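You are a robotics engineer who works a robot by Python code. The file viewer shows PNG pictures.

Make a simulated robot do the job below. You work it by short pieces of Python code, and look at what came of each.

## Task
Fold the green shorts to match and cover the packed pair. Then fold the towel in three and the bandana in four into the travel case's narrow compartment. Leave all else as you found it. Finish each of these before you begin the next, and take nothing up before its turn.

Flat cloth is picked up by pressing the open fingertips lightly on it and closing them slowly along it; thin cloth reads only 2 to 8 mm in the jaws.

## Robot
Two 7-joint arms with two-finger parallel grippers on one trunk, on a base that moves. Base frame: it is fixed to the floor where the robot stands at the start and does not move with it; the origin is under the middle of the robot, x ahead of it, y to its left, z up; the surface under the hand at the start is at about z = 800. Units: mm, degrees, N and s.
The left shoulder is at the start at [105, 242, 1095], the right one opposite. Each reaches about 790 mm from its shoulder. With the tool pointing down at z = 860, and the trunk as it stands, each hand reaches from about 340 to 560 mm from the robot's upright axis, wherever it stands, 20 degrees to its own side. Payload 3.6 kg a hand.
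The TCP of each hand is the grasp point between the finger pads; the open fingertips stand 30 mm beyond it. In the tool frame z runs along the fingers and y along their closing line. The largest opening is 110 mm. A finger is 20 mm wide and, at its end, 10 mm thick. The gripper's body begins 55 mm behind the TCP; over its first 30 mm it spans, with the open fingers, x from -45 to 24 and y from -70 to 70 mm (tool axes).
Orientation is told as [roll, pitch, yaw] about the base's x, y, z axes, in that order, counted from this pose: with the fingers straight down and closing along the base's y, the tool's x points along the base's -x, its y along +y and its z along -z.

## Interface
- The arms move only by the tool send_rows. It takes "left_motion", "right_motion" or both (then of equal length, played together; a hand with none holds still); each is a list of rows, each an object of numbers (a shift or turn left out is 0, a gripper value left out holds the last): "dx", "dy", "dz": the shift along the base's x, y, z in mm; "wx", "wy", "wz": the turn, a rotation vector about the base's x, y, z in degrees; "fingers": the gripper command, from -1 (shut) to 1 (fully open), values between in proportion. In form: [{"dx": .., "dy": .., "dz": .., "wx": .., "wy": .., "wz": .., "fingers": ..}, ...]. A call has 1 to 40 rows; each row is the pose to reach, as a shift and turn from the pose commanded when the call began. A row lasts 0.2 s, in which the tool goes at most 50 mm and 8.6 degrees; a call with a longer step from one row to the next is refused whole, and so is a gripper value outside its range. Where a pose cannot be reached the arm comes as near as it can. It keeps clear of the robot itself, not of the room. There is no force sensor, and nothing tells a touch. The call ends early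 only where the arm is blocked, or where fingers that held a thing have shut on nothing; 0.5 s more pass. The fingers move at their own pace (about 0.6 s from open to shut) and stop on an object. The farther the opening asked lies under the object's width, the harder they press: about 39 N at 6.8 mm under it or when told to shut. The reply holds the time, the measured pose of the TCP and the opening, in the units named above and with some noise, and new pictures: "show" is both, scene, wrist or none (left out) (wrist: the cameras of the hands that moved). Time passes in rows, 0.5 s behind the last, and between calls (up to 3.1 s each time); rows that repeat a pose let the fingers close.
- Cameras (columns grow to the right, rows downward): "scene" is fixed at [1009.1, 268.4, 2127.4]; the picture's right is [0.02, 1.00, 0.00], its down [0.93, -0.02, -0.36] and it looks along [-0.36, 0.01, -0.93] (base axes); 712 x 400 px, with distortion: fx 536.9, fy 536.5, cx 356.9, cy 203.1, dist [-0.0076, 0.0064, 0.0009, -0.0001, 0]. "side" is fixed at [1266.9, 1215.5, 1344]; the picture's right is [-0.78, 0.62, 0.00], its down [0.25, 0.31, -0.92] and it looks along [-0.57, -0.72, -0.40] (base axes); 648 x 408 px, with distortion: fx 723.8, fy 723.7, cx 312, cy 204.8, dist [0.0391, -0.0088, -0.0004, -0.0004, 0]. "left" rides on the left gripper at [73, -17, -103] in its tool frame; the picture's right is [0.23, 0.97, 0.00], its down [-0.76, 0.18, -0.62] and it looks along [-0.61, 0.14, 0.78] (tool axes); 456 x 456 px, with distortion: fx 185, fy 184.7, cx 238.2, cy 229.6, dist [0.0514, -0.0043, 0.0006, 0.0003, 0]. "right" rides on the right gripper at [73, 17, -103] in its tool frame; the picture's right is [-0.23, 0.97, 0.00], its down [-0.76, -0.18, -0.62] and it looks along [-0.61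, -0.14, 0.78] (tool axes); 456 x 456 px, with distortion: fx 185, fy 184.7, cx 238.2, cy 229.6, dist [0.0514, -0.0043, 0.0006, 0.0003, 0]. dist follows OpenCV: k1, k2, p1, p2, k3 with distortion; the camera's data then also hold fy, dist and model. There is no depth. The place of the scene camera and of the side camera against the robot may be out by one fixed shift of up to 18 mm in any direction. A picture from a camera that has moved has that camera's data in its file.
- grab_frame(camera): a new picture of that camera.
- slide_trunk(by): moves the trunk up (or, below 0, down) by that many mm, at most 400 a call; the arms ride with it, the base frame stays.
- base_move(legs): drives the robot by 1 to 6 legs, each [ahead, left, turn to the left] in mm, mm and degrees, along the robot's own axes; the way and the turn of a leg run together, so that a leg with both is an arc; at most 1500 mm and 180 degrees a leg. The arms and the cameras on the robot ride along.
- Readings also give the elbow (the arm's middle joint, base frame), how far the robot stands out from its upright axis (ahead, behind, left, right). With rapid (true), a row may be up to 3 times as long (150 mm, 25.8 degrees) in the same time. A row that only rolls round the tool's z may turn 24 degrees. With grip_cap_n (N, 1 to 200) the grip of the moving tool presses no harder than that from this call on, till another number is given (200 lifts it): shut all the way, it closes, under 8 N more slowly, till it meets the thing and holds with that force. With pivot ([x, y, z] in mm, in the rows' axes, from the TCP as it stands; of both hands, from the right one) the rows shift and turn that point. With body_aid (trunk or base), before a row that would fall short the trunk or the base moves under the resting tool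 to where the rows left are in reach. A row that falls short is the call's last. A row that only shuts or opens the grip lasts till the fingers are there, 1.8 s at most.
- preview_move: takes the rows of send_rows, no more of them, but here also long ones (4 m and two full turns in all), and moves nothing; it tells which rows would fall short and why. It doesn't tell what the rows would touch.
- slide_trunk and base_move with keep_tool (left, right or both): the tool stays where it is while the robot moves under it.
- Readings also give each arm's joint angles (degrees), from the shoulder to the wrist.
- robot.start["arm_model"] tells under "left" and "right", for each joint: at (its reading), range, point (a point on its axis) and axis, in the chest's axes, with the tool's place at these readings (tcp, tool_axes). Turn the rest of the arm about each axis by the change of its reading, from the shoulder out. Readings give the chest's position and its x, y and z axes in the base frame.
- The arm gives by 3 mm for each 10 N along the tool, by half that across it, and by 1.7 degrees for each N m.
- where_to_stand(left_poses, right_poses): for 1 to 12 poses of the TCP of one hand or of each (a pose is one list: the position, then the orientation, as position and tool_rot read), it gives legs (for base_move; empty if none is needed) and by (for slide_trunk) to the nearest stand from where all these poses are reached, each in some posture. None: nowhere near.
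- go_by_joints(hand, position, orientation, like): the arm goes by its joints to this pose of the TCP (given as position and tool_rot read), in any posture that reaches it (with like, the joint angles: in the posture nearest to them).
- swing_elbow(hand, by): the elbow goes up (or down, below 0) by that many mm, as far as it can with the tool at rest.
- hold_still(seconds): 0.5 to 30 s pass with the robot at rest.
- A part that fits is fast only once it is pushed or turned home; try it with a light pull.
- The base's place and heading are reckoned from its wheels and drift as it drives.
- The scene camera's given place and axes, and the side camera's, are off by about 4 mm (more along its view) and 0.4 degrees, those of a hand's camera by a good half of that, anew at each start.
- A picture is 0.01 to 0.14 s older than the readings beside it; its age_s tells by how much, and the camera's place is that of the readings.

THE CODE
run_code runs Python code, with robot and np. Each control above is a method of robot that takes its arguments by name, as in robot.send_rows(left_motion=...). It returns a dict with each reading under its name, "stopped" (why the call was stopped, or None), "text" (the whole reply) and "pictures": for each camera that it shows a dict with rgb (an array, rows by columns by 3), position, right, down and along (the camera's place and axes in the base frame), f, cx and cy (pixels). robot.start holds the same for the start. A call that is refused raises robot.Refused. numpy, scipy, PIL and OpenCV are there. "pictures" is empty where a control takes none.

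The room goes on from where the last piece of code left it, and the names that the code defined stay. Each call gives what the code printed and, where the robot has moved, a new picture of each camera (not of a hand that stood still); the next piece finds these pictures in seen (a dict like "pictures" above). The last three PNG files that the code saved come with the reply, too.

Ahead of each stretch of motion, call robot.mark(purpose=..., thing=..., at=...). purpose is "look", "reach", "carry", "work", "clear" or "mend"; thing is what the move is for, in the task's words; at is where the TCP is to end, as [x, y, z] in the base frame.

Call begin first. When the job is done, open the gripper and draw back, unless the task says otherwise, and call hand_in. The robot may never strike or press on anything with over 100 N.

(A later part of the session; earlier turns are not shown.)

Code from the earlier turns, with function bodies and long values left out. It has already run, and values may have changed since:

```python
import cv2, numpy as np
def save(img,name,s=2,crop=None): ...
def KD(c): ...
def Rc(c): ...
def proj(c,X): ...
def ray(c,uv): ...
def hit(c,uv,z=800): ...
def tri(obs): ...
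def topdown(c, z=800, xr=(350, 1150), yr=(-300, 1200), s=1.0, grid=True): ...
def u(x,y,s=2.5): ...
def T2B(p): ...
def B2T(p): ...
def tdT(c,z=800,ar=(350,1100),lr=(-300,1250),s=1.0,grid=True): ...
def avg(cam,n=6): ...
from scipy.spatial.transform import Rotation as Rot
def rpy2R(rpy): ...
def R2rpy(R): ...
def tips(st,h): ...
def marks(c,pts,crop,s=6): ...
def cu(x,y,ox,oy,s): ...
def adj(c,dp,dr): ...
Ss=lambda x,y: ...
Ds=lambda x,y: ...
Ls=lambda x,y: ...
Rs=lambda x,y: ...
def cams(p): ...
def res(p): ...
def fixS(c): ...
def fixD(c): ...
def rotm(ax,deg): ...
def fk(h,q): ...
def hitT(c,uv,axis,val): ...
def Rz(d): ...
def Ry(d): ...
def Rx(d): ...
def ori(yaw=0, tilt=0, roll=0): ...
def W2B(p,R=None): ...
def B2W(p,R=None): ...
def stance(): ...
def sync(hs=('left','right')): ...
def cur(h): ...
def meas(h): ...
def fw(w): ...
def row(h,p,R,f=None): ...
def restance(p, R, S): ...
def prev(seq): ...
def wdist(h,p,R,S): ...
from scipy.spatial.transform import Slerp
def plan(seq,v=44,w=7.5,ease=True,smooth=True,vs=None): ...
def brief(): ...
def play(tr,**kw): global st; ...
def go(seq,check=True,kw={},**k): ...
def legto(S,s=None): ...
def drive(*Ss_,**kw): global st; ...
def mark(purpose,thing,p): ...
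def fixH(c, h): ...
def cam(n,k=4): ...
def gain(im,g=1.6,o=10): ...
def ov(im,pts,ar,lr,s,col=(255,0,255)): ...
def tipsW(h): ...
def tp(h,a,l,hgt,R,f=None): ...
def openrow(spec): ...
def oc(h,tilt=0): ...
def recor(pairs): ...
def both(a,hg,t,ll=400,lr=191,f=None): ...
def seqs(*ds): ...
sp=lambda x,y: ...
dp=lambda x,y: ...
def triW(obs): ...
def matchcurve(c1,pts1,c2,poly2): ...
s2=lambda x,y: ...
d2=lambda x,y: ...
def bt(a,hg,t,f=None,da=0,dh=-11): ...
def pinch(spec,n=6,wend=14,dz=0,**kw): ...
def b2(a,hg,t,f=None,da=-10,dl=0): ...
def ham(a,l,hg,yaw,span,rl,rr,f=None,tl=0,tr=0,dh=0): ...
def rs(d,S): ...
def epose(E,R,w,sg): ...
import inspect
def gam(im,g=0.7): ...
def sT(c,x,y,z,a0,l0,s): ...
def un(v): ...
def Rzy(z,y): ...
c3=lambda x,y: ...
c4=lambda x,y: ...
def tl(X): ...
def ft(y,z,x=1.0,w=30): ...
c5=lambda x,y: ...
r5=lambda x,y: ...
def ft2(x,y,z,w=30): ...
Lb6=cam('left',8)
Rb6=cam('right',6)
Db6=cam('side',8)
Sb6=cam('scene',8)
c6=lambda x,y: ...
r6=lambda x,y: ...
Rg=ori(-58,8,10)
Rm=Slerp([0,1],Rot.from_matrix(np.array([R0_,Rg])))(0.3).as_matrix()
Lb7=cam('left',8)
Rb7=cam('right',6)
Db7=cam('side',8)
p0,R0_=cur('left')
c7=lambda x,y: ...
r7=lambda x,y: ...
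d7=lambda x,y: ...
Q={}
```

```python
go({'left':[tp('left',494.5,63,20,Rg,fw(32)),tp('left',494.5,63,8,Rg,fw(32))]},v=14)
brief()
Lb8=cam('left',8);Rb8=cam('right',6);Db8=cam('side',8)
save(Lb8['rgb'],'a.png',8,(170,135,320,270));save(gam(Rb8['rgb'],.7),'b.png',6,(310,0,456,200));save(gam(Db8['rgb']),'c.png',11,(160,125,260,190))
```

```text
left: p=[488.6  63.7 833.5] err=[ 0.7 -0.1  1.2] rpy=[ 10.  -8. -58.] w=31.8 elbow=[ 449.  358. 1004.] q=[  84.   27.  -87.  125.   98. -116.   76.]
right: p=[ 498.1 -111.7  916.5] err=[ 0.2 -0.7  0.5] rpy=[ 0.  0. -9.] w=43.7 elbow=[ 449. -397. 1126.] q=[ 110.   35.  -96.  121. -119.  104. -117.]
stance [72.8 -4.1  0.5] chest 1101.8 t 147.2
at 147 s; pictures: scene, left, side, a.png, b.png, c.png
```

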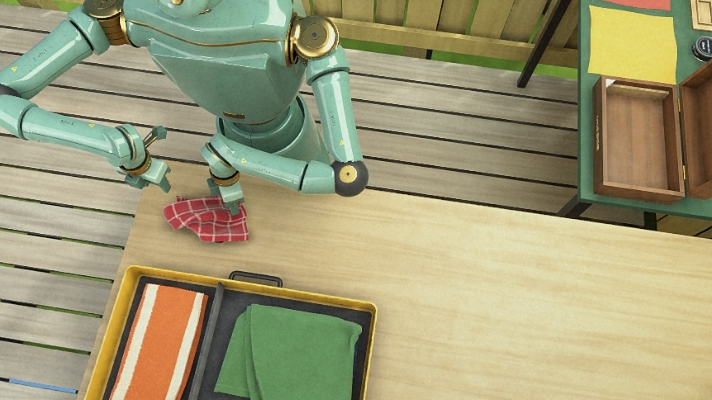

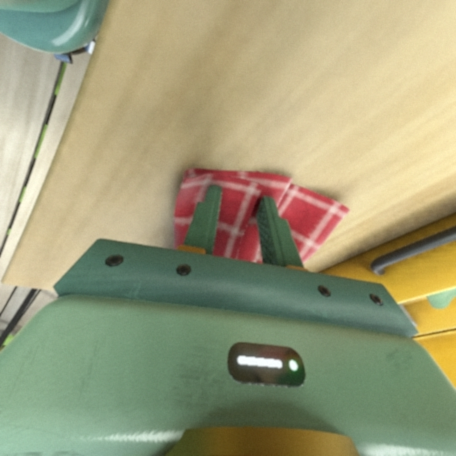

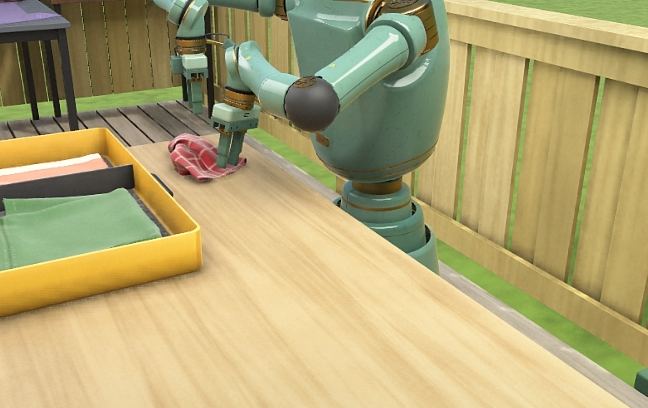

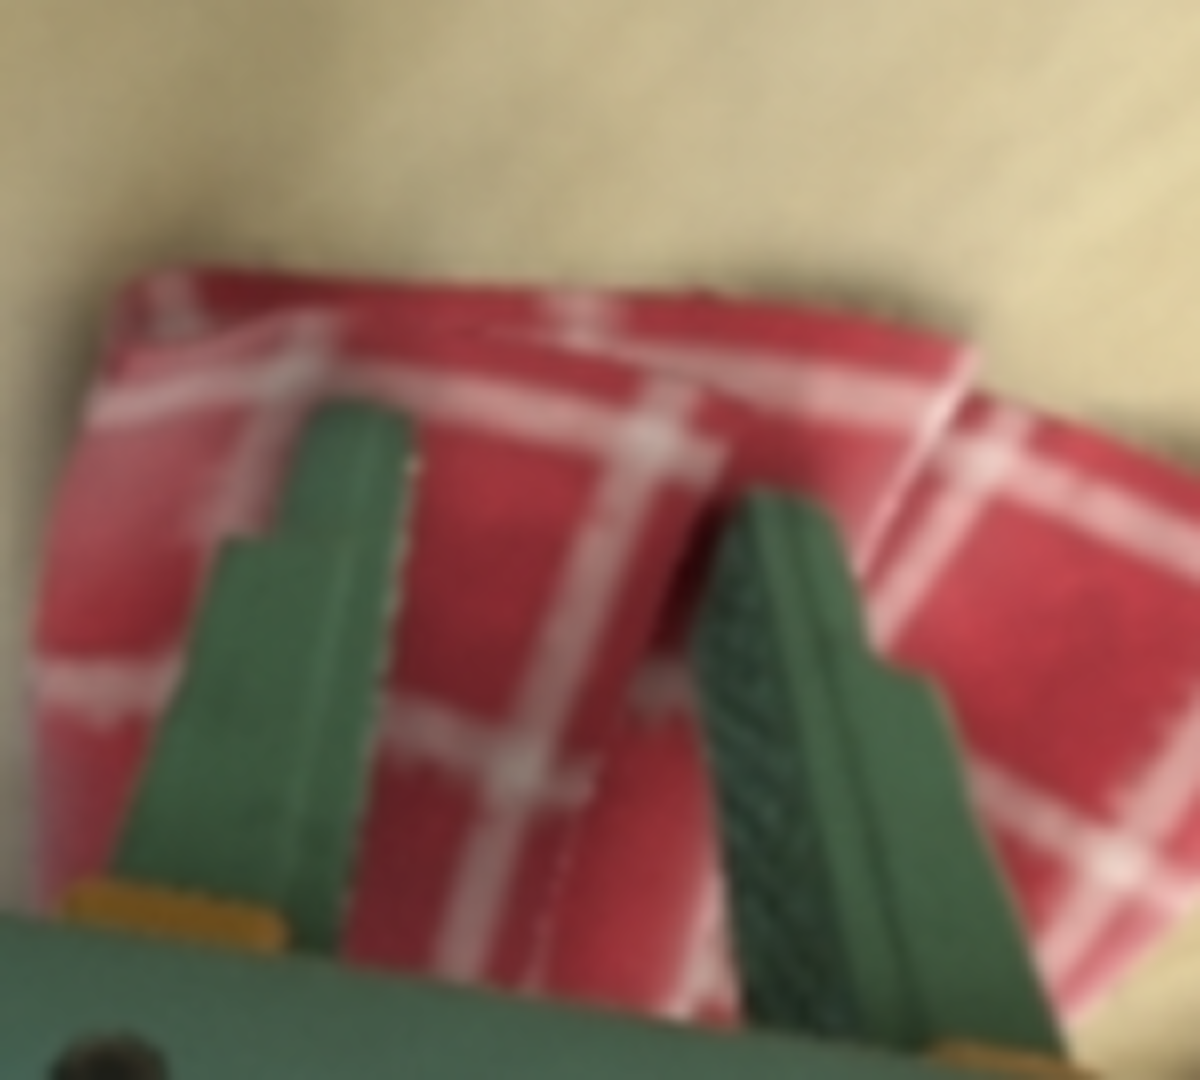

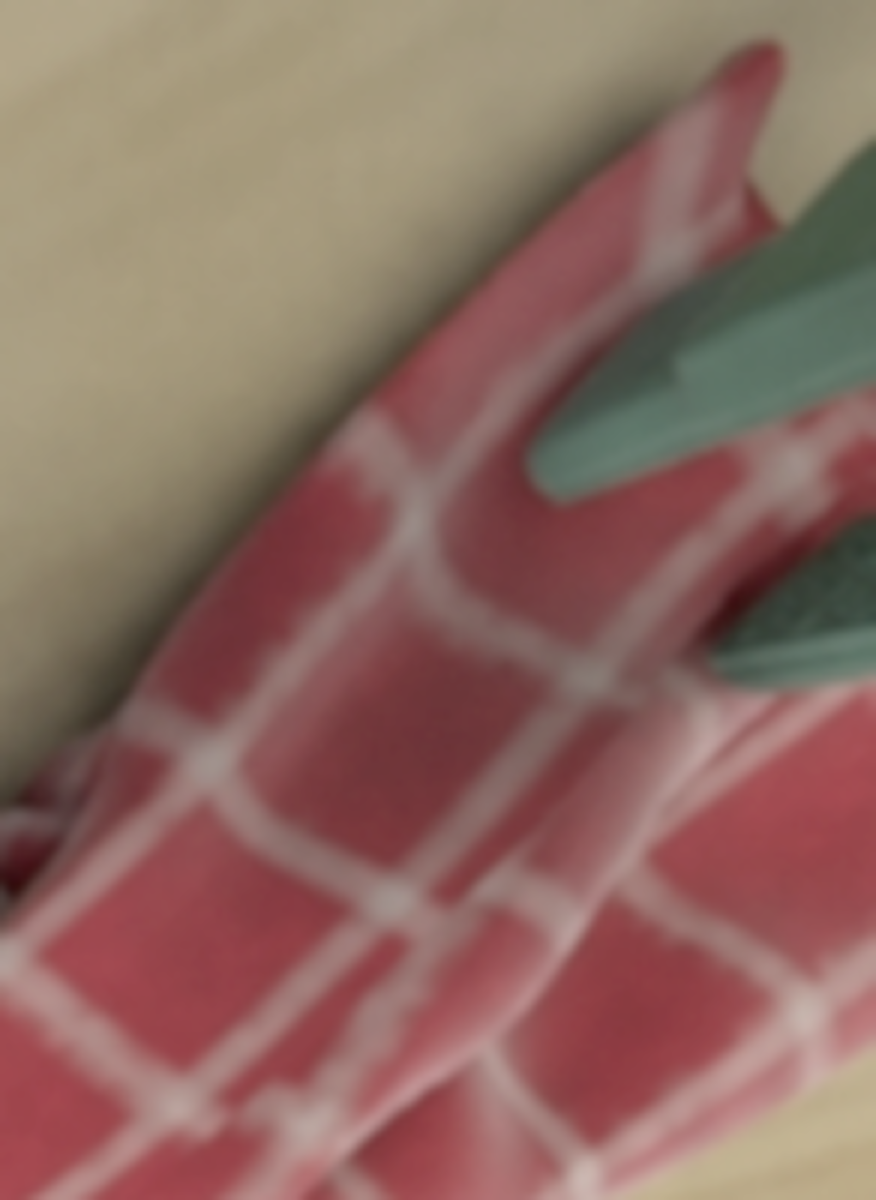

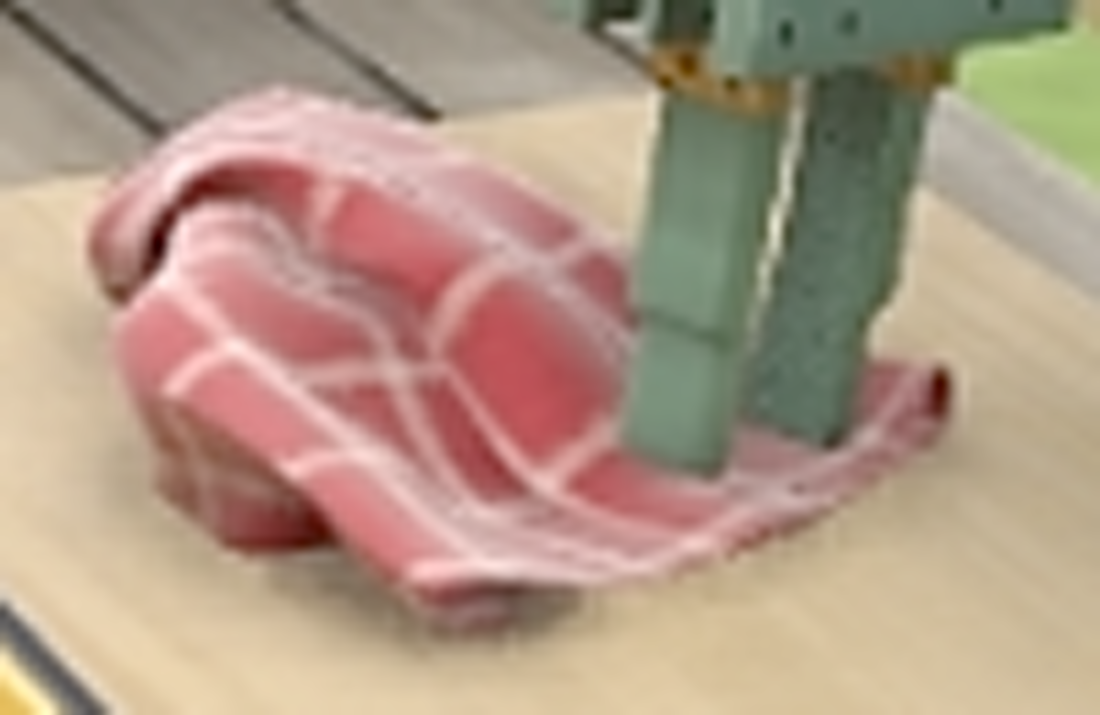

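```python
p0,R0_=cur('left');p0=p0+np.array([0,0,-1.5])
def cl(w): return (p0-R0_[:,1]*(32-w)/2,R0_,fw(w))
play({'left':[cl(w) for w in (28.5,25,21.5,18)]})
brief()
Lb8=cam('left',8);Rb8=cam('right',6);Db8=cam('side',8)
save(Lb8['rgb'],'a.png',8,(170,135,320,270));save(gam(Rb8['rgb'],.7),'b.png',6,(310,0,456,200));save(gam(Db8['rgb']),'c.png',11,(160,125,260,190))
```

```text
left: p=[483.2  60.  832.4] err=[1.1 0.1 2.8] rpy=[ 10.  -8. -58.] w=17.9 elbow=[ 450.  353. 1005.] q=[  85.   26.  -88.  125.   98. -116.   78.]
right: p=[ 498.  -111.6  916.3] err=[ 0.2 -0.6  0.3] rpy=[ 0.  0. -9.] w=43.7 elbow=[ 450. -396. 1126.] q=[ 110.   35.  -96.  121. -119.  104. -117.]
stance [72.8 -4.1  0.5] chest 1101.7 t 148.5
at 149 s; pictures: scene, left, side, a.png, b.png, c.png
```

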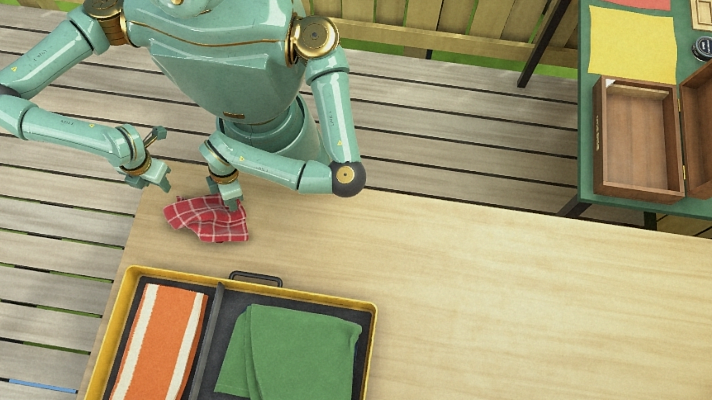

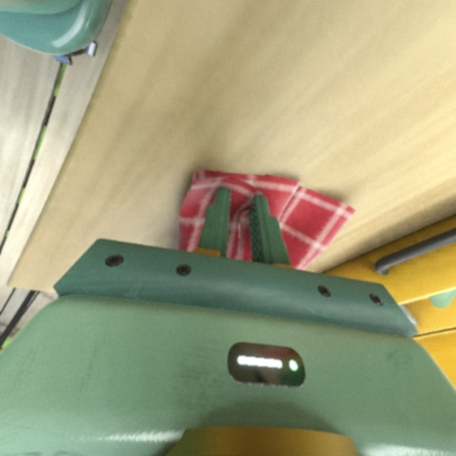

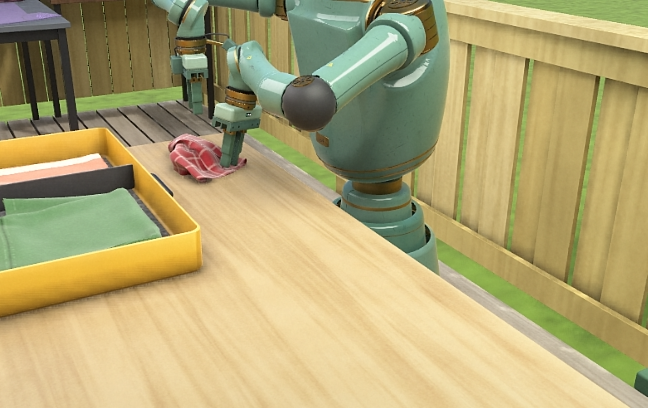

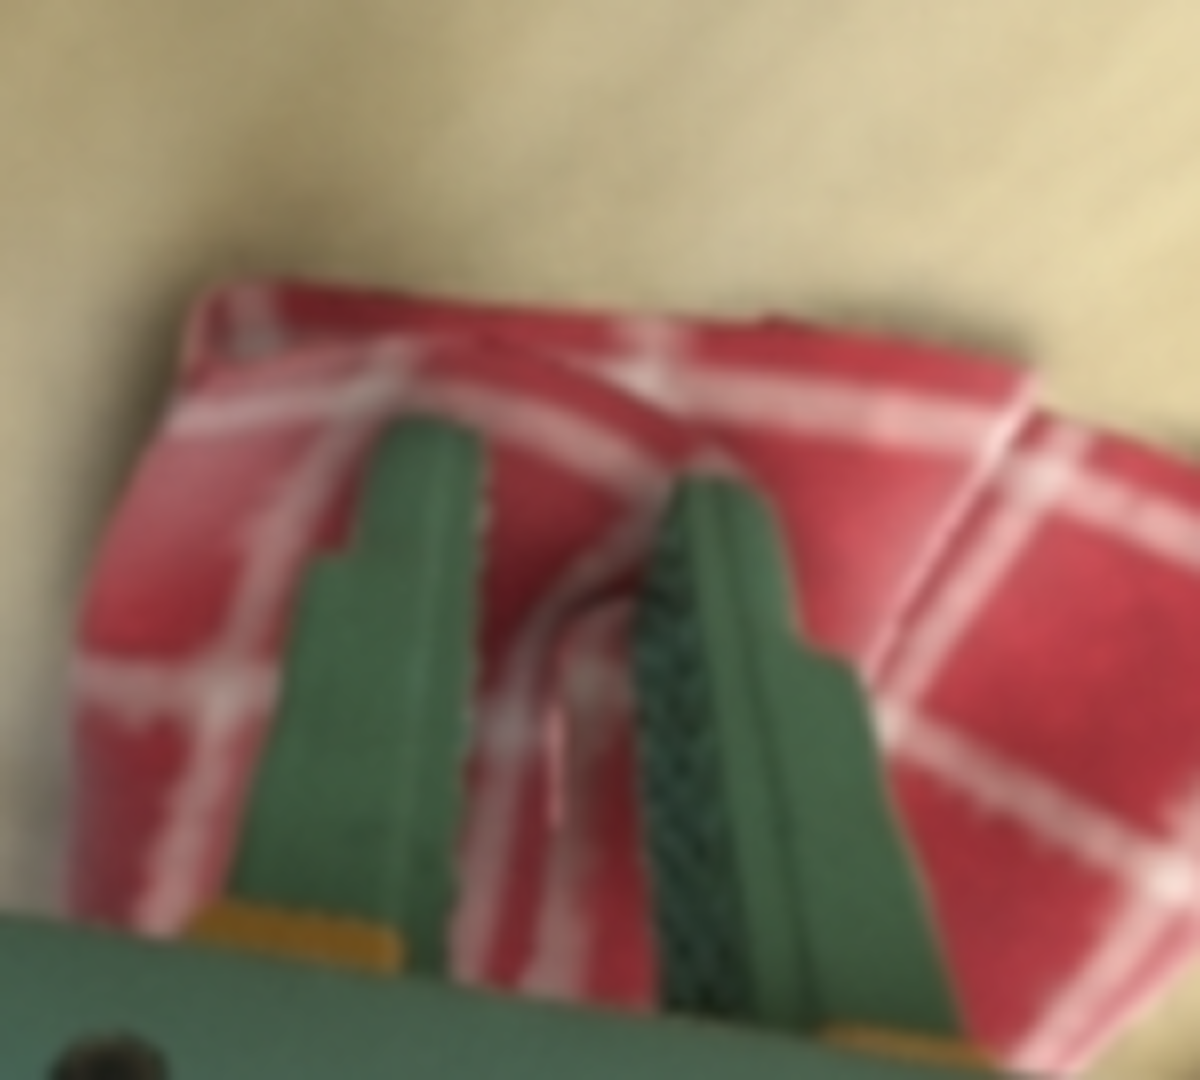

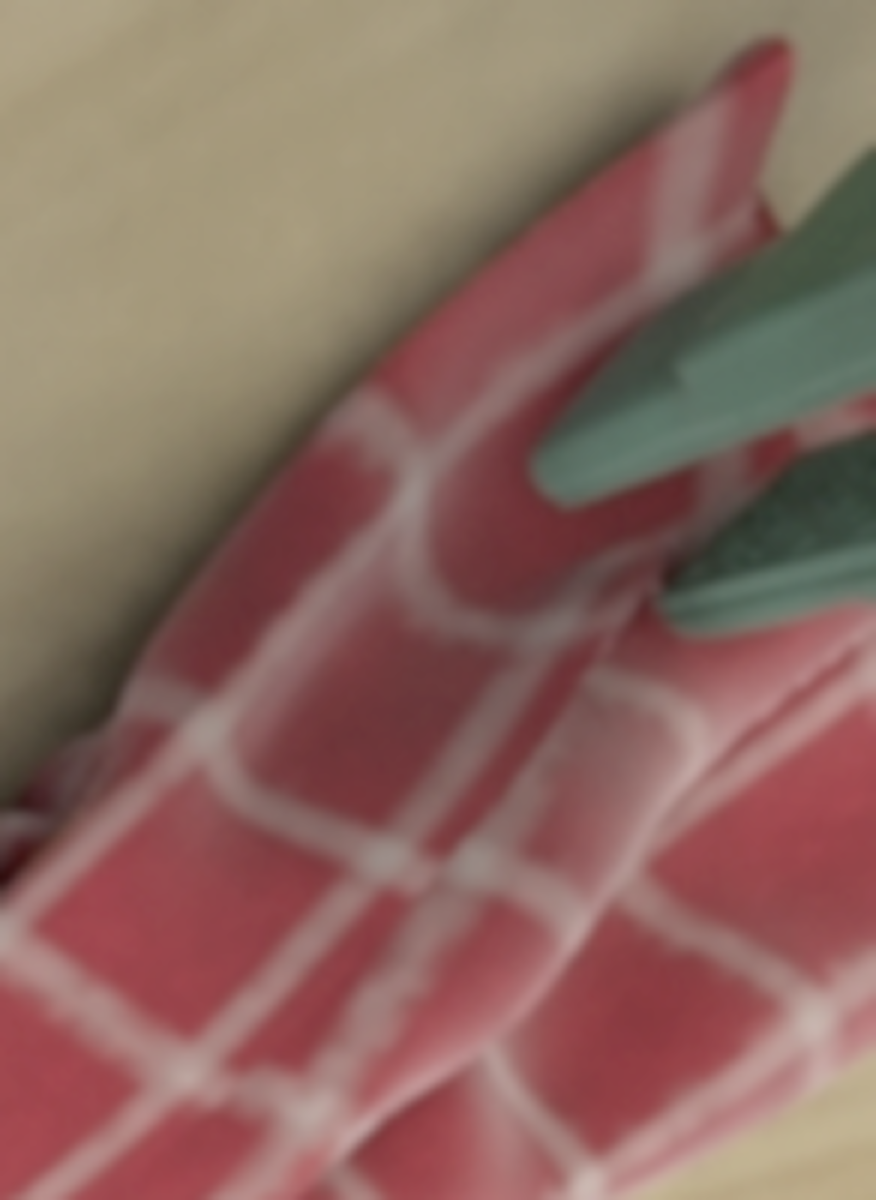

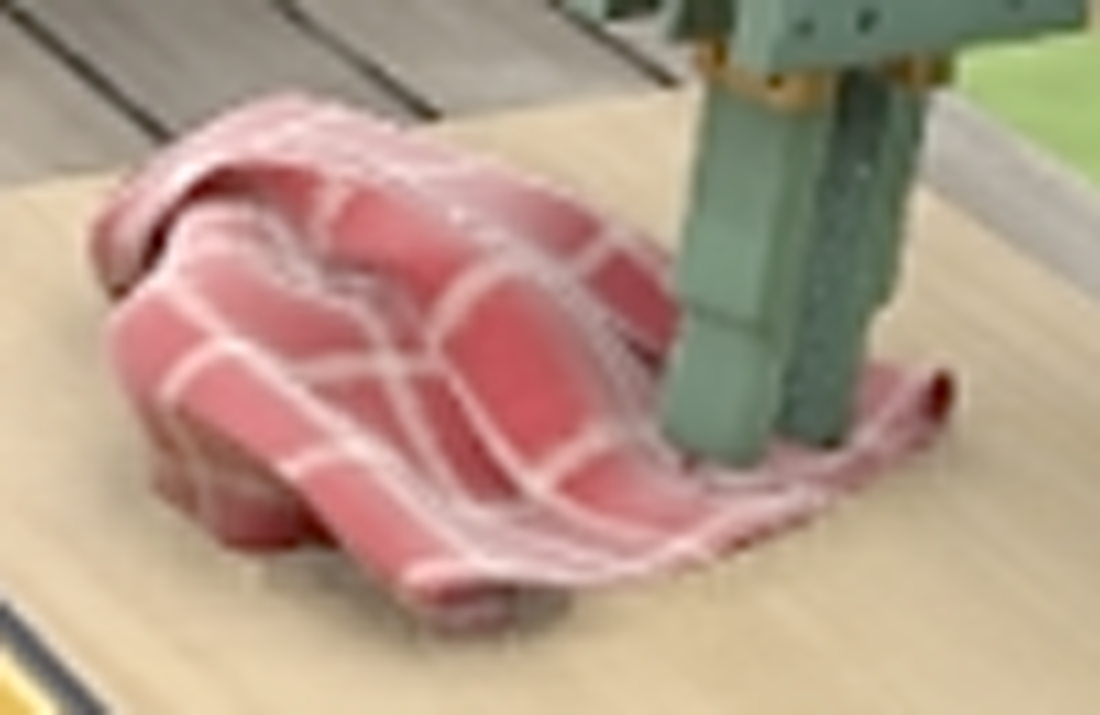

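```python
def cl2(w,f): return (p0-R0_[:,1]*(32-w)/2,R0_,f)
play({'left':[cl2(14,fw(14)),cl2(9,fw(9)),cl2(4,-1.0),cl2(4,-1.0)]})
brief()
pl,Rl=cur('left')
mark('carry','bandana',pl+np.array([0,10,45.]))
go({'left':[(pl+np.array([4,4,45.]),Rl,-1.0)]},v=18)
brief()
Lb8=cam('left',8);Rb8=cam('right',6);Db8=cam('side',8)
save(Lb8['rgb'],'a.png',7,(160,125,320,270));save(gam(Rb8['rgb'],.7),'b.png',5,(270,0,456,220));save(gam(Db8['rgb']),'c.png',11,(160,115,260,190))
```

```text
left: p=[477.3  56.2 831.1] err=[0.9 0.1 2.8] rpy=[ 10.  -8. -58.] w=1.6 elbow=[ 452.  349. 1004.] q=[  85.   25.  -89.  126.   98. -117.   80.]
right: p=[ 498.  -111.7  916.4] err=[ 0.1 -0.7  0.4] rpy=[ 0.  0. -9.] w=43.7 elbow=[ 450. -396. 1126.] q=[ 110.   35.  -96.  121. -119.  104. -117.]
stance [72.8 -4.1  0.5] chest 1101.7 t 149.4
left: p=[480.7  59.9 873.5] err=[ 0.3 -0.2  0.2] rpy=[ 10.  -8. -58.] w=1.6 elbow=[ 460.  352. 1037.] q=[  92.   26.  -86.  127.  107. -118.   81.]
right: p=[ 498.3 -111.7  916.4] err=[ 0.4 -0.6  0.4] rpy=[ 0.  0. -9.] w=43.7 elbow=[ 450. -397. 1126.] q=[ 110.   35.  -96.  121. -118.  104. -117.]
stance [72.8 -4.1  0.5] chest 1101.2 t 150.7
at 151 s; pictures: scene, left, side, a.png, b.png, c.png
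```

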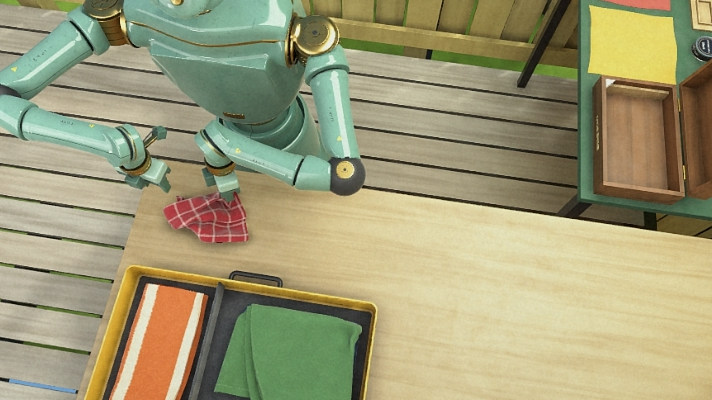

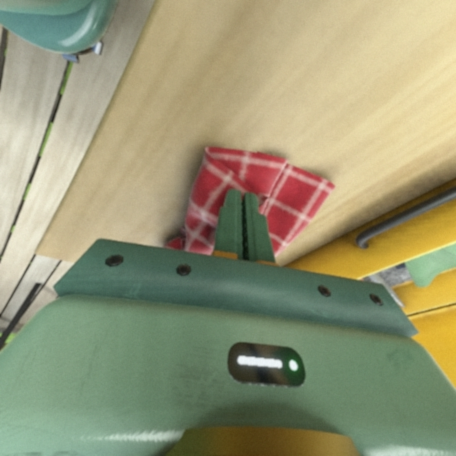

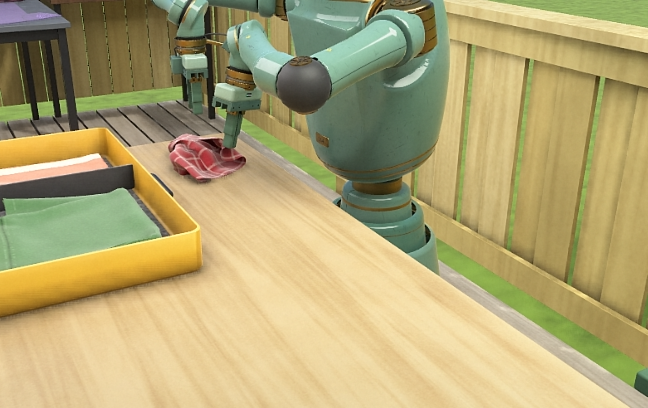

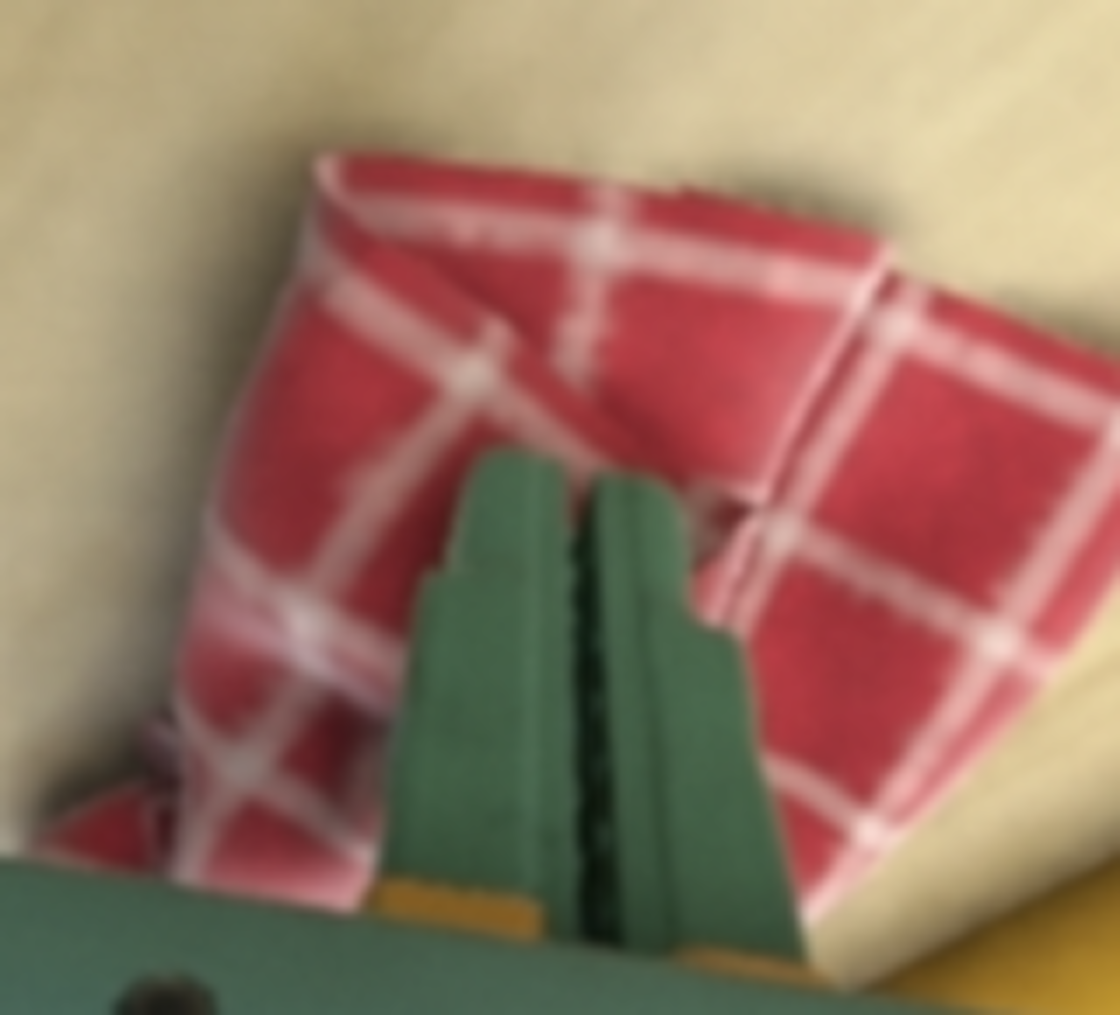

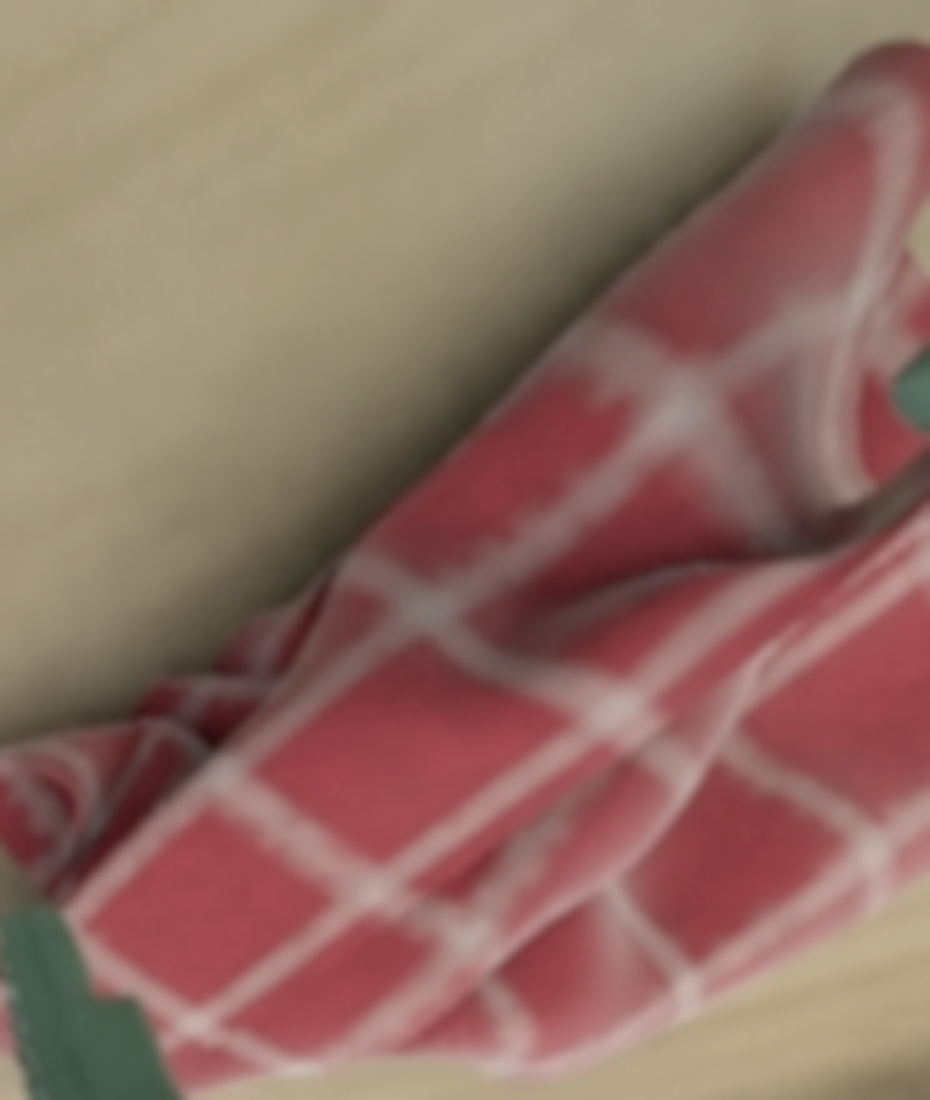

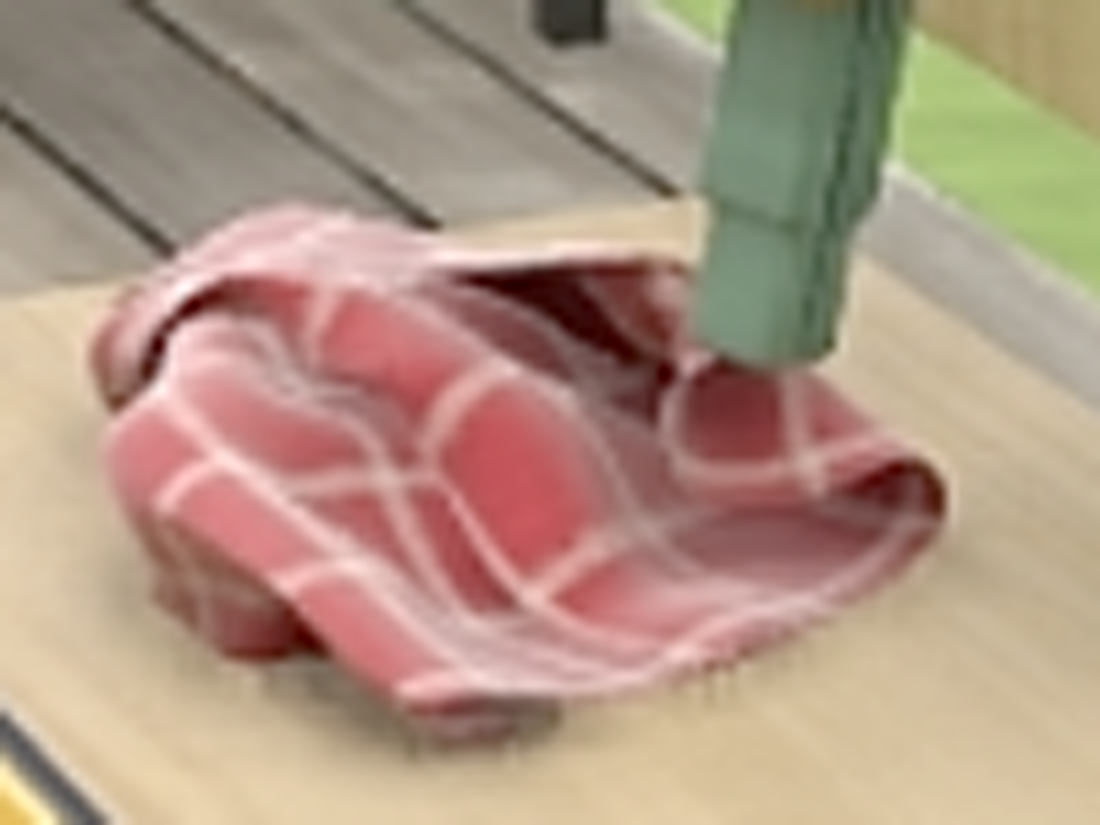

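```python
mark('carry','bandana',np.array([540,100,1090.]))
go({'left':[tp('left',505,70,130,ori(-62,8,12),-1.0),tp('left',535,95,265,ori(-70,10,20),-1.0)]},v=26)
brief()
L=cam('left',6);R=cam('right',6);D=cam('side',8);S=cam('scene',8)
save(np.hstack([L['rgb'][:300],gam(R['rgb'][:300],.7)]),'a.png',2);save(gam(S['rgb']),'b.png',6,(140,130,310,280));save(gam(D['rgb']),'c.png',6,(140,0,300,195))
```

```text
left: p=[ 524.1   95.5 1088.4] err=[ 0.4 -0.6  0.6] rpy=[ 20. -10. -70.] w=1.6 elbow=[ 441.  380. 1181.] q=[ 119.   31.  -73.  120.  138. -128.   66.]
right: p=[ 498.4 -111.8  916.1] err=[ 0.5 -0.7  0.1] rpy=[ 0.  0. -9.] w=43.7 elbow=[ 449. -396. 1126.] q=[ 110.   35.  -96.  121. -119.  104. -117.]
stance [72.8 -4.1  0.5] chest 1102.2 t 153.1
at 154 s; pictures: scene, left, side, a.png, b.png, c.png
```

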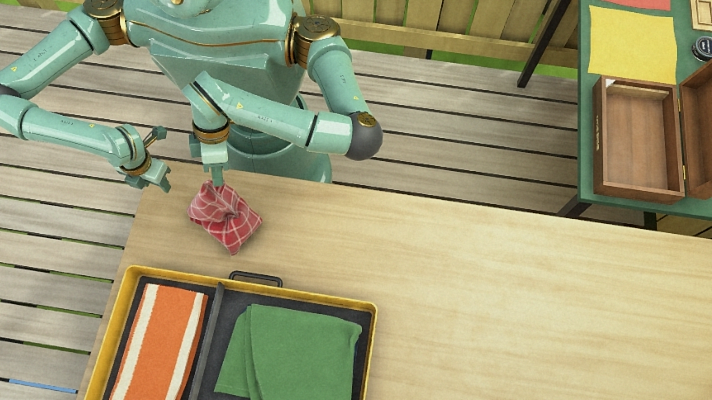

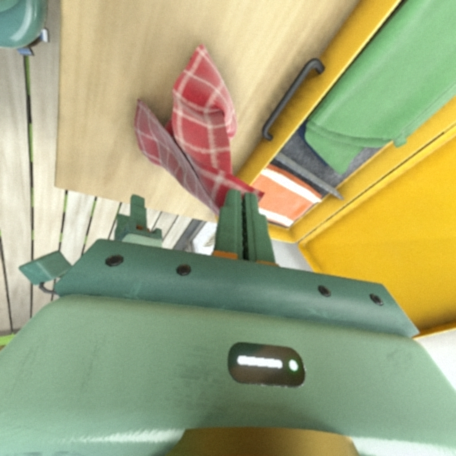

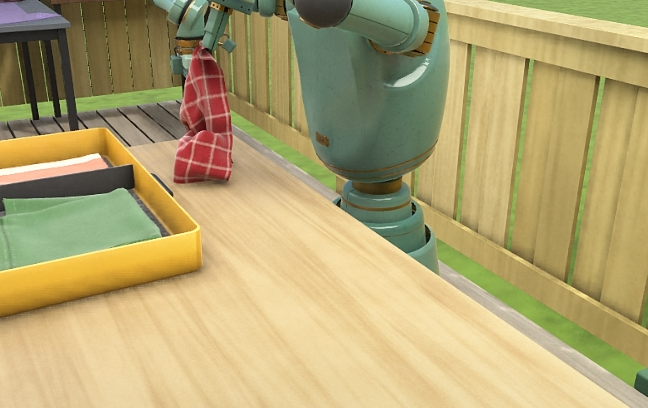

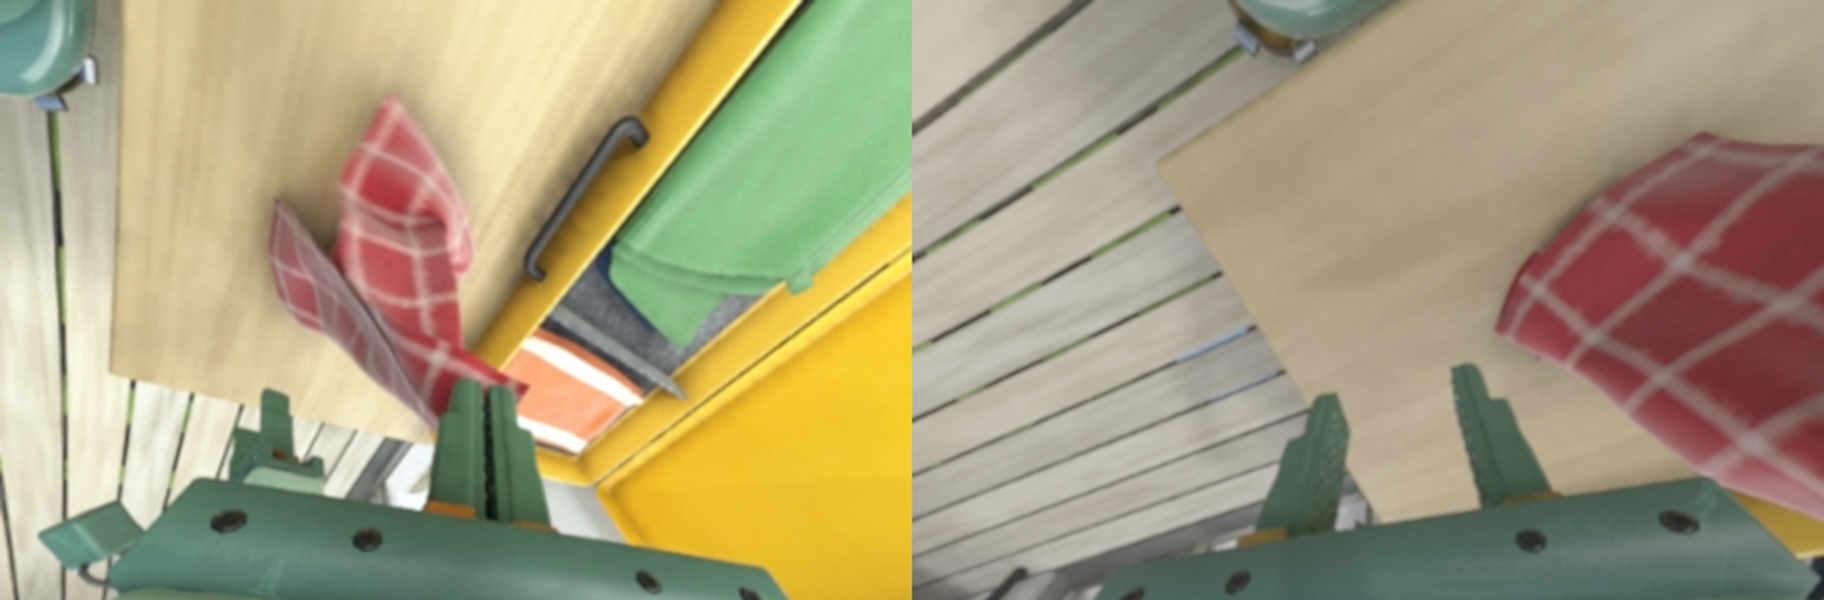

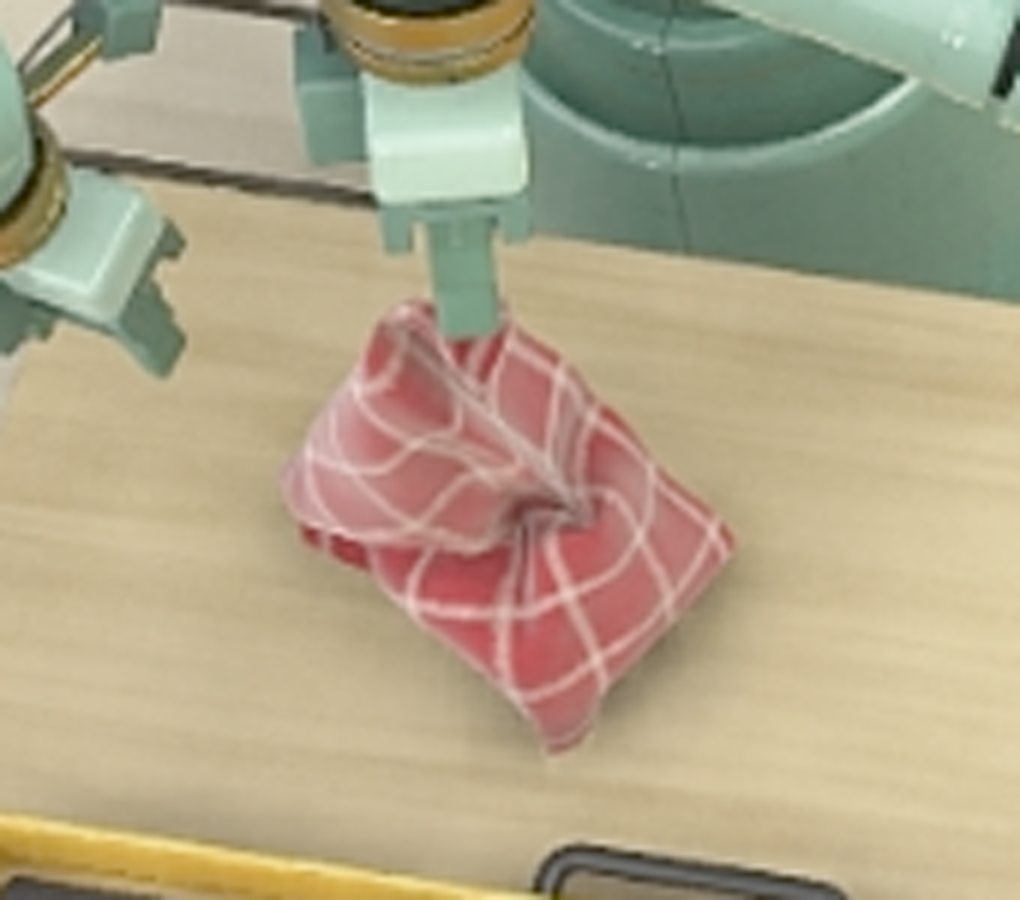

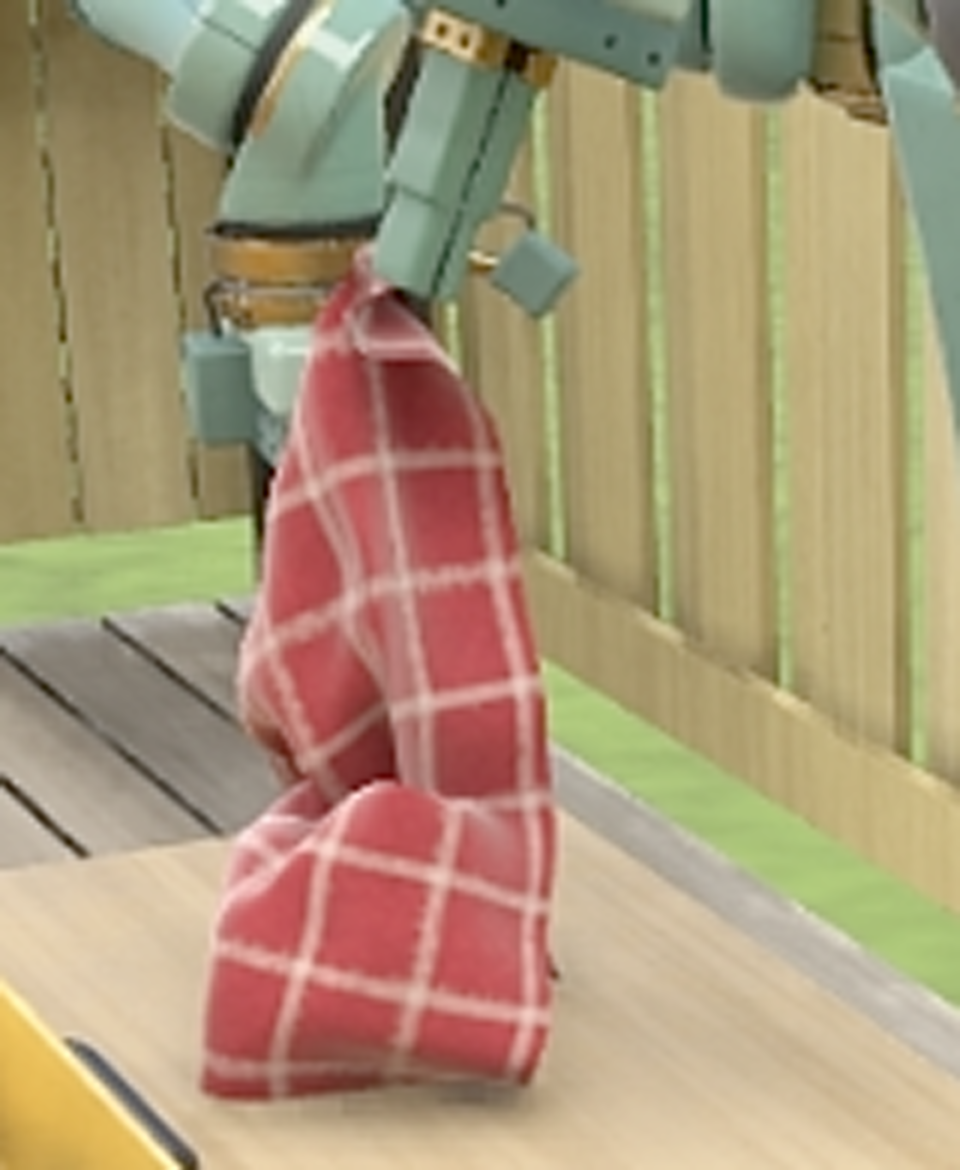

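```python
Lc,Rc,Dc,Sc=cam('left',10),cam('right',10),D,S
print(triW([(Lc,cu(278,200,0,0,2)),(Rc,cu(1703-912,133,0,0,2))]))
print('grip',np.round(tipsW('left')))
save(gam(Lc['rgb'],.9),'a.png',7,(120,35,280,235));save(gam(Rc['rgb'],.6),'b.png',6,(280,50,456,270))
```

```text
Traceback (most recent call last):
  File "code90", line 2, in <module>
    print(triW([(Lc,cu(278,200,0,0,2)),(Rc,cu(1703-912,133,0,0,2))]))
          ~~~~^^^^^^^^^^^^^^^^^^^^^^^^^^^^^^^^^^^^^^^^^^^^^^^^^^^^^^
  File "code41", line 4, in triW
    X,e=tri(obs);return B2T(X).round(1),e
        ~~~^^^^^
  File "code2", line 26, in tri
    d=ray(c,uv)[0];M=np.eye(3)-np.outer(d,d);A+=M;b+=M@c['position'];ds.append((M,c['position']))
      ~~~^^^^^^
  File "code2", line 18, in ray
    d=np.c_[p,np.ones(len(p))]@Rc(c)
                               ~~^^^
TypeError: 'dict' object is not callable
at 154 s; pictures: none, as the robot has not moved
```

```python
Lh1,Rh1,Dh1,Sh1=Lc,Rc,Dc,Sc
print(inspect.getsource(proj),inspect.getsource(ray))
def Rc(c): return np.array([c['right'],c['down'],c['along']])
print(triW([(Lh1,cu(278,200,0,0,2)),(Rh1,cu(1703-912,133,0,0,2))]))
print('grip',np.round(tipsW('left')))
save(gam(Lh1['rgb'],.9),'a.png',7,(120,35,280,235));save(gam(Rh1['rgb'],.6),'b.png',6,(280,50,456,270))
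```

```text
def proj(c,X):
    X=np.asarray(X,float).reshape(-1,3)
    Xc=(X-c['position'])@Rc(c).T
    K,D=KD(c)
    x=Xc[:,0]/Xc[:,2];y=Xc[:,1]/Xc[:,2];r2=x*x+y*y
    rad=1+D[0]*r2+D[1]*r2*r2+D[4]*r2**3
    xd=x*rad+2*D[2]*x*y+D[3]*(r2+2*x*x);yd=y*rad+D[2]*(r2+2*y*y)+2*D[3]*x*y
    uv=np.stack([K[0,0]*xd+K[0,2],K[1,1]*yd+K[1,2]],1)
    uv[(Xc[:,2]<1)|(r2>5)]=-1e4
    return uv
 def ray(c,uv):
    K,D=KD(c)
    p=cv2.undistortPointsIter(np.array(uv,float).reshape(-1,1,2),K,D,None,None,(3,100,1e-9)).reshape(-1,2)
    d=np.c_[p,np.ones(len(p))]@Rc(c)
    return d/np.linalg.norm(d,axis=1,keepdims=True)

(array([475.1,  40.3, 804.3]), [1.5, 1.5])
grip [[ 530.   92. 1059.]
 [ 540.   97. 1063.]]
at 154 s; pictures: a.png, b.png
```

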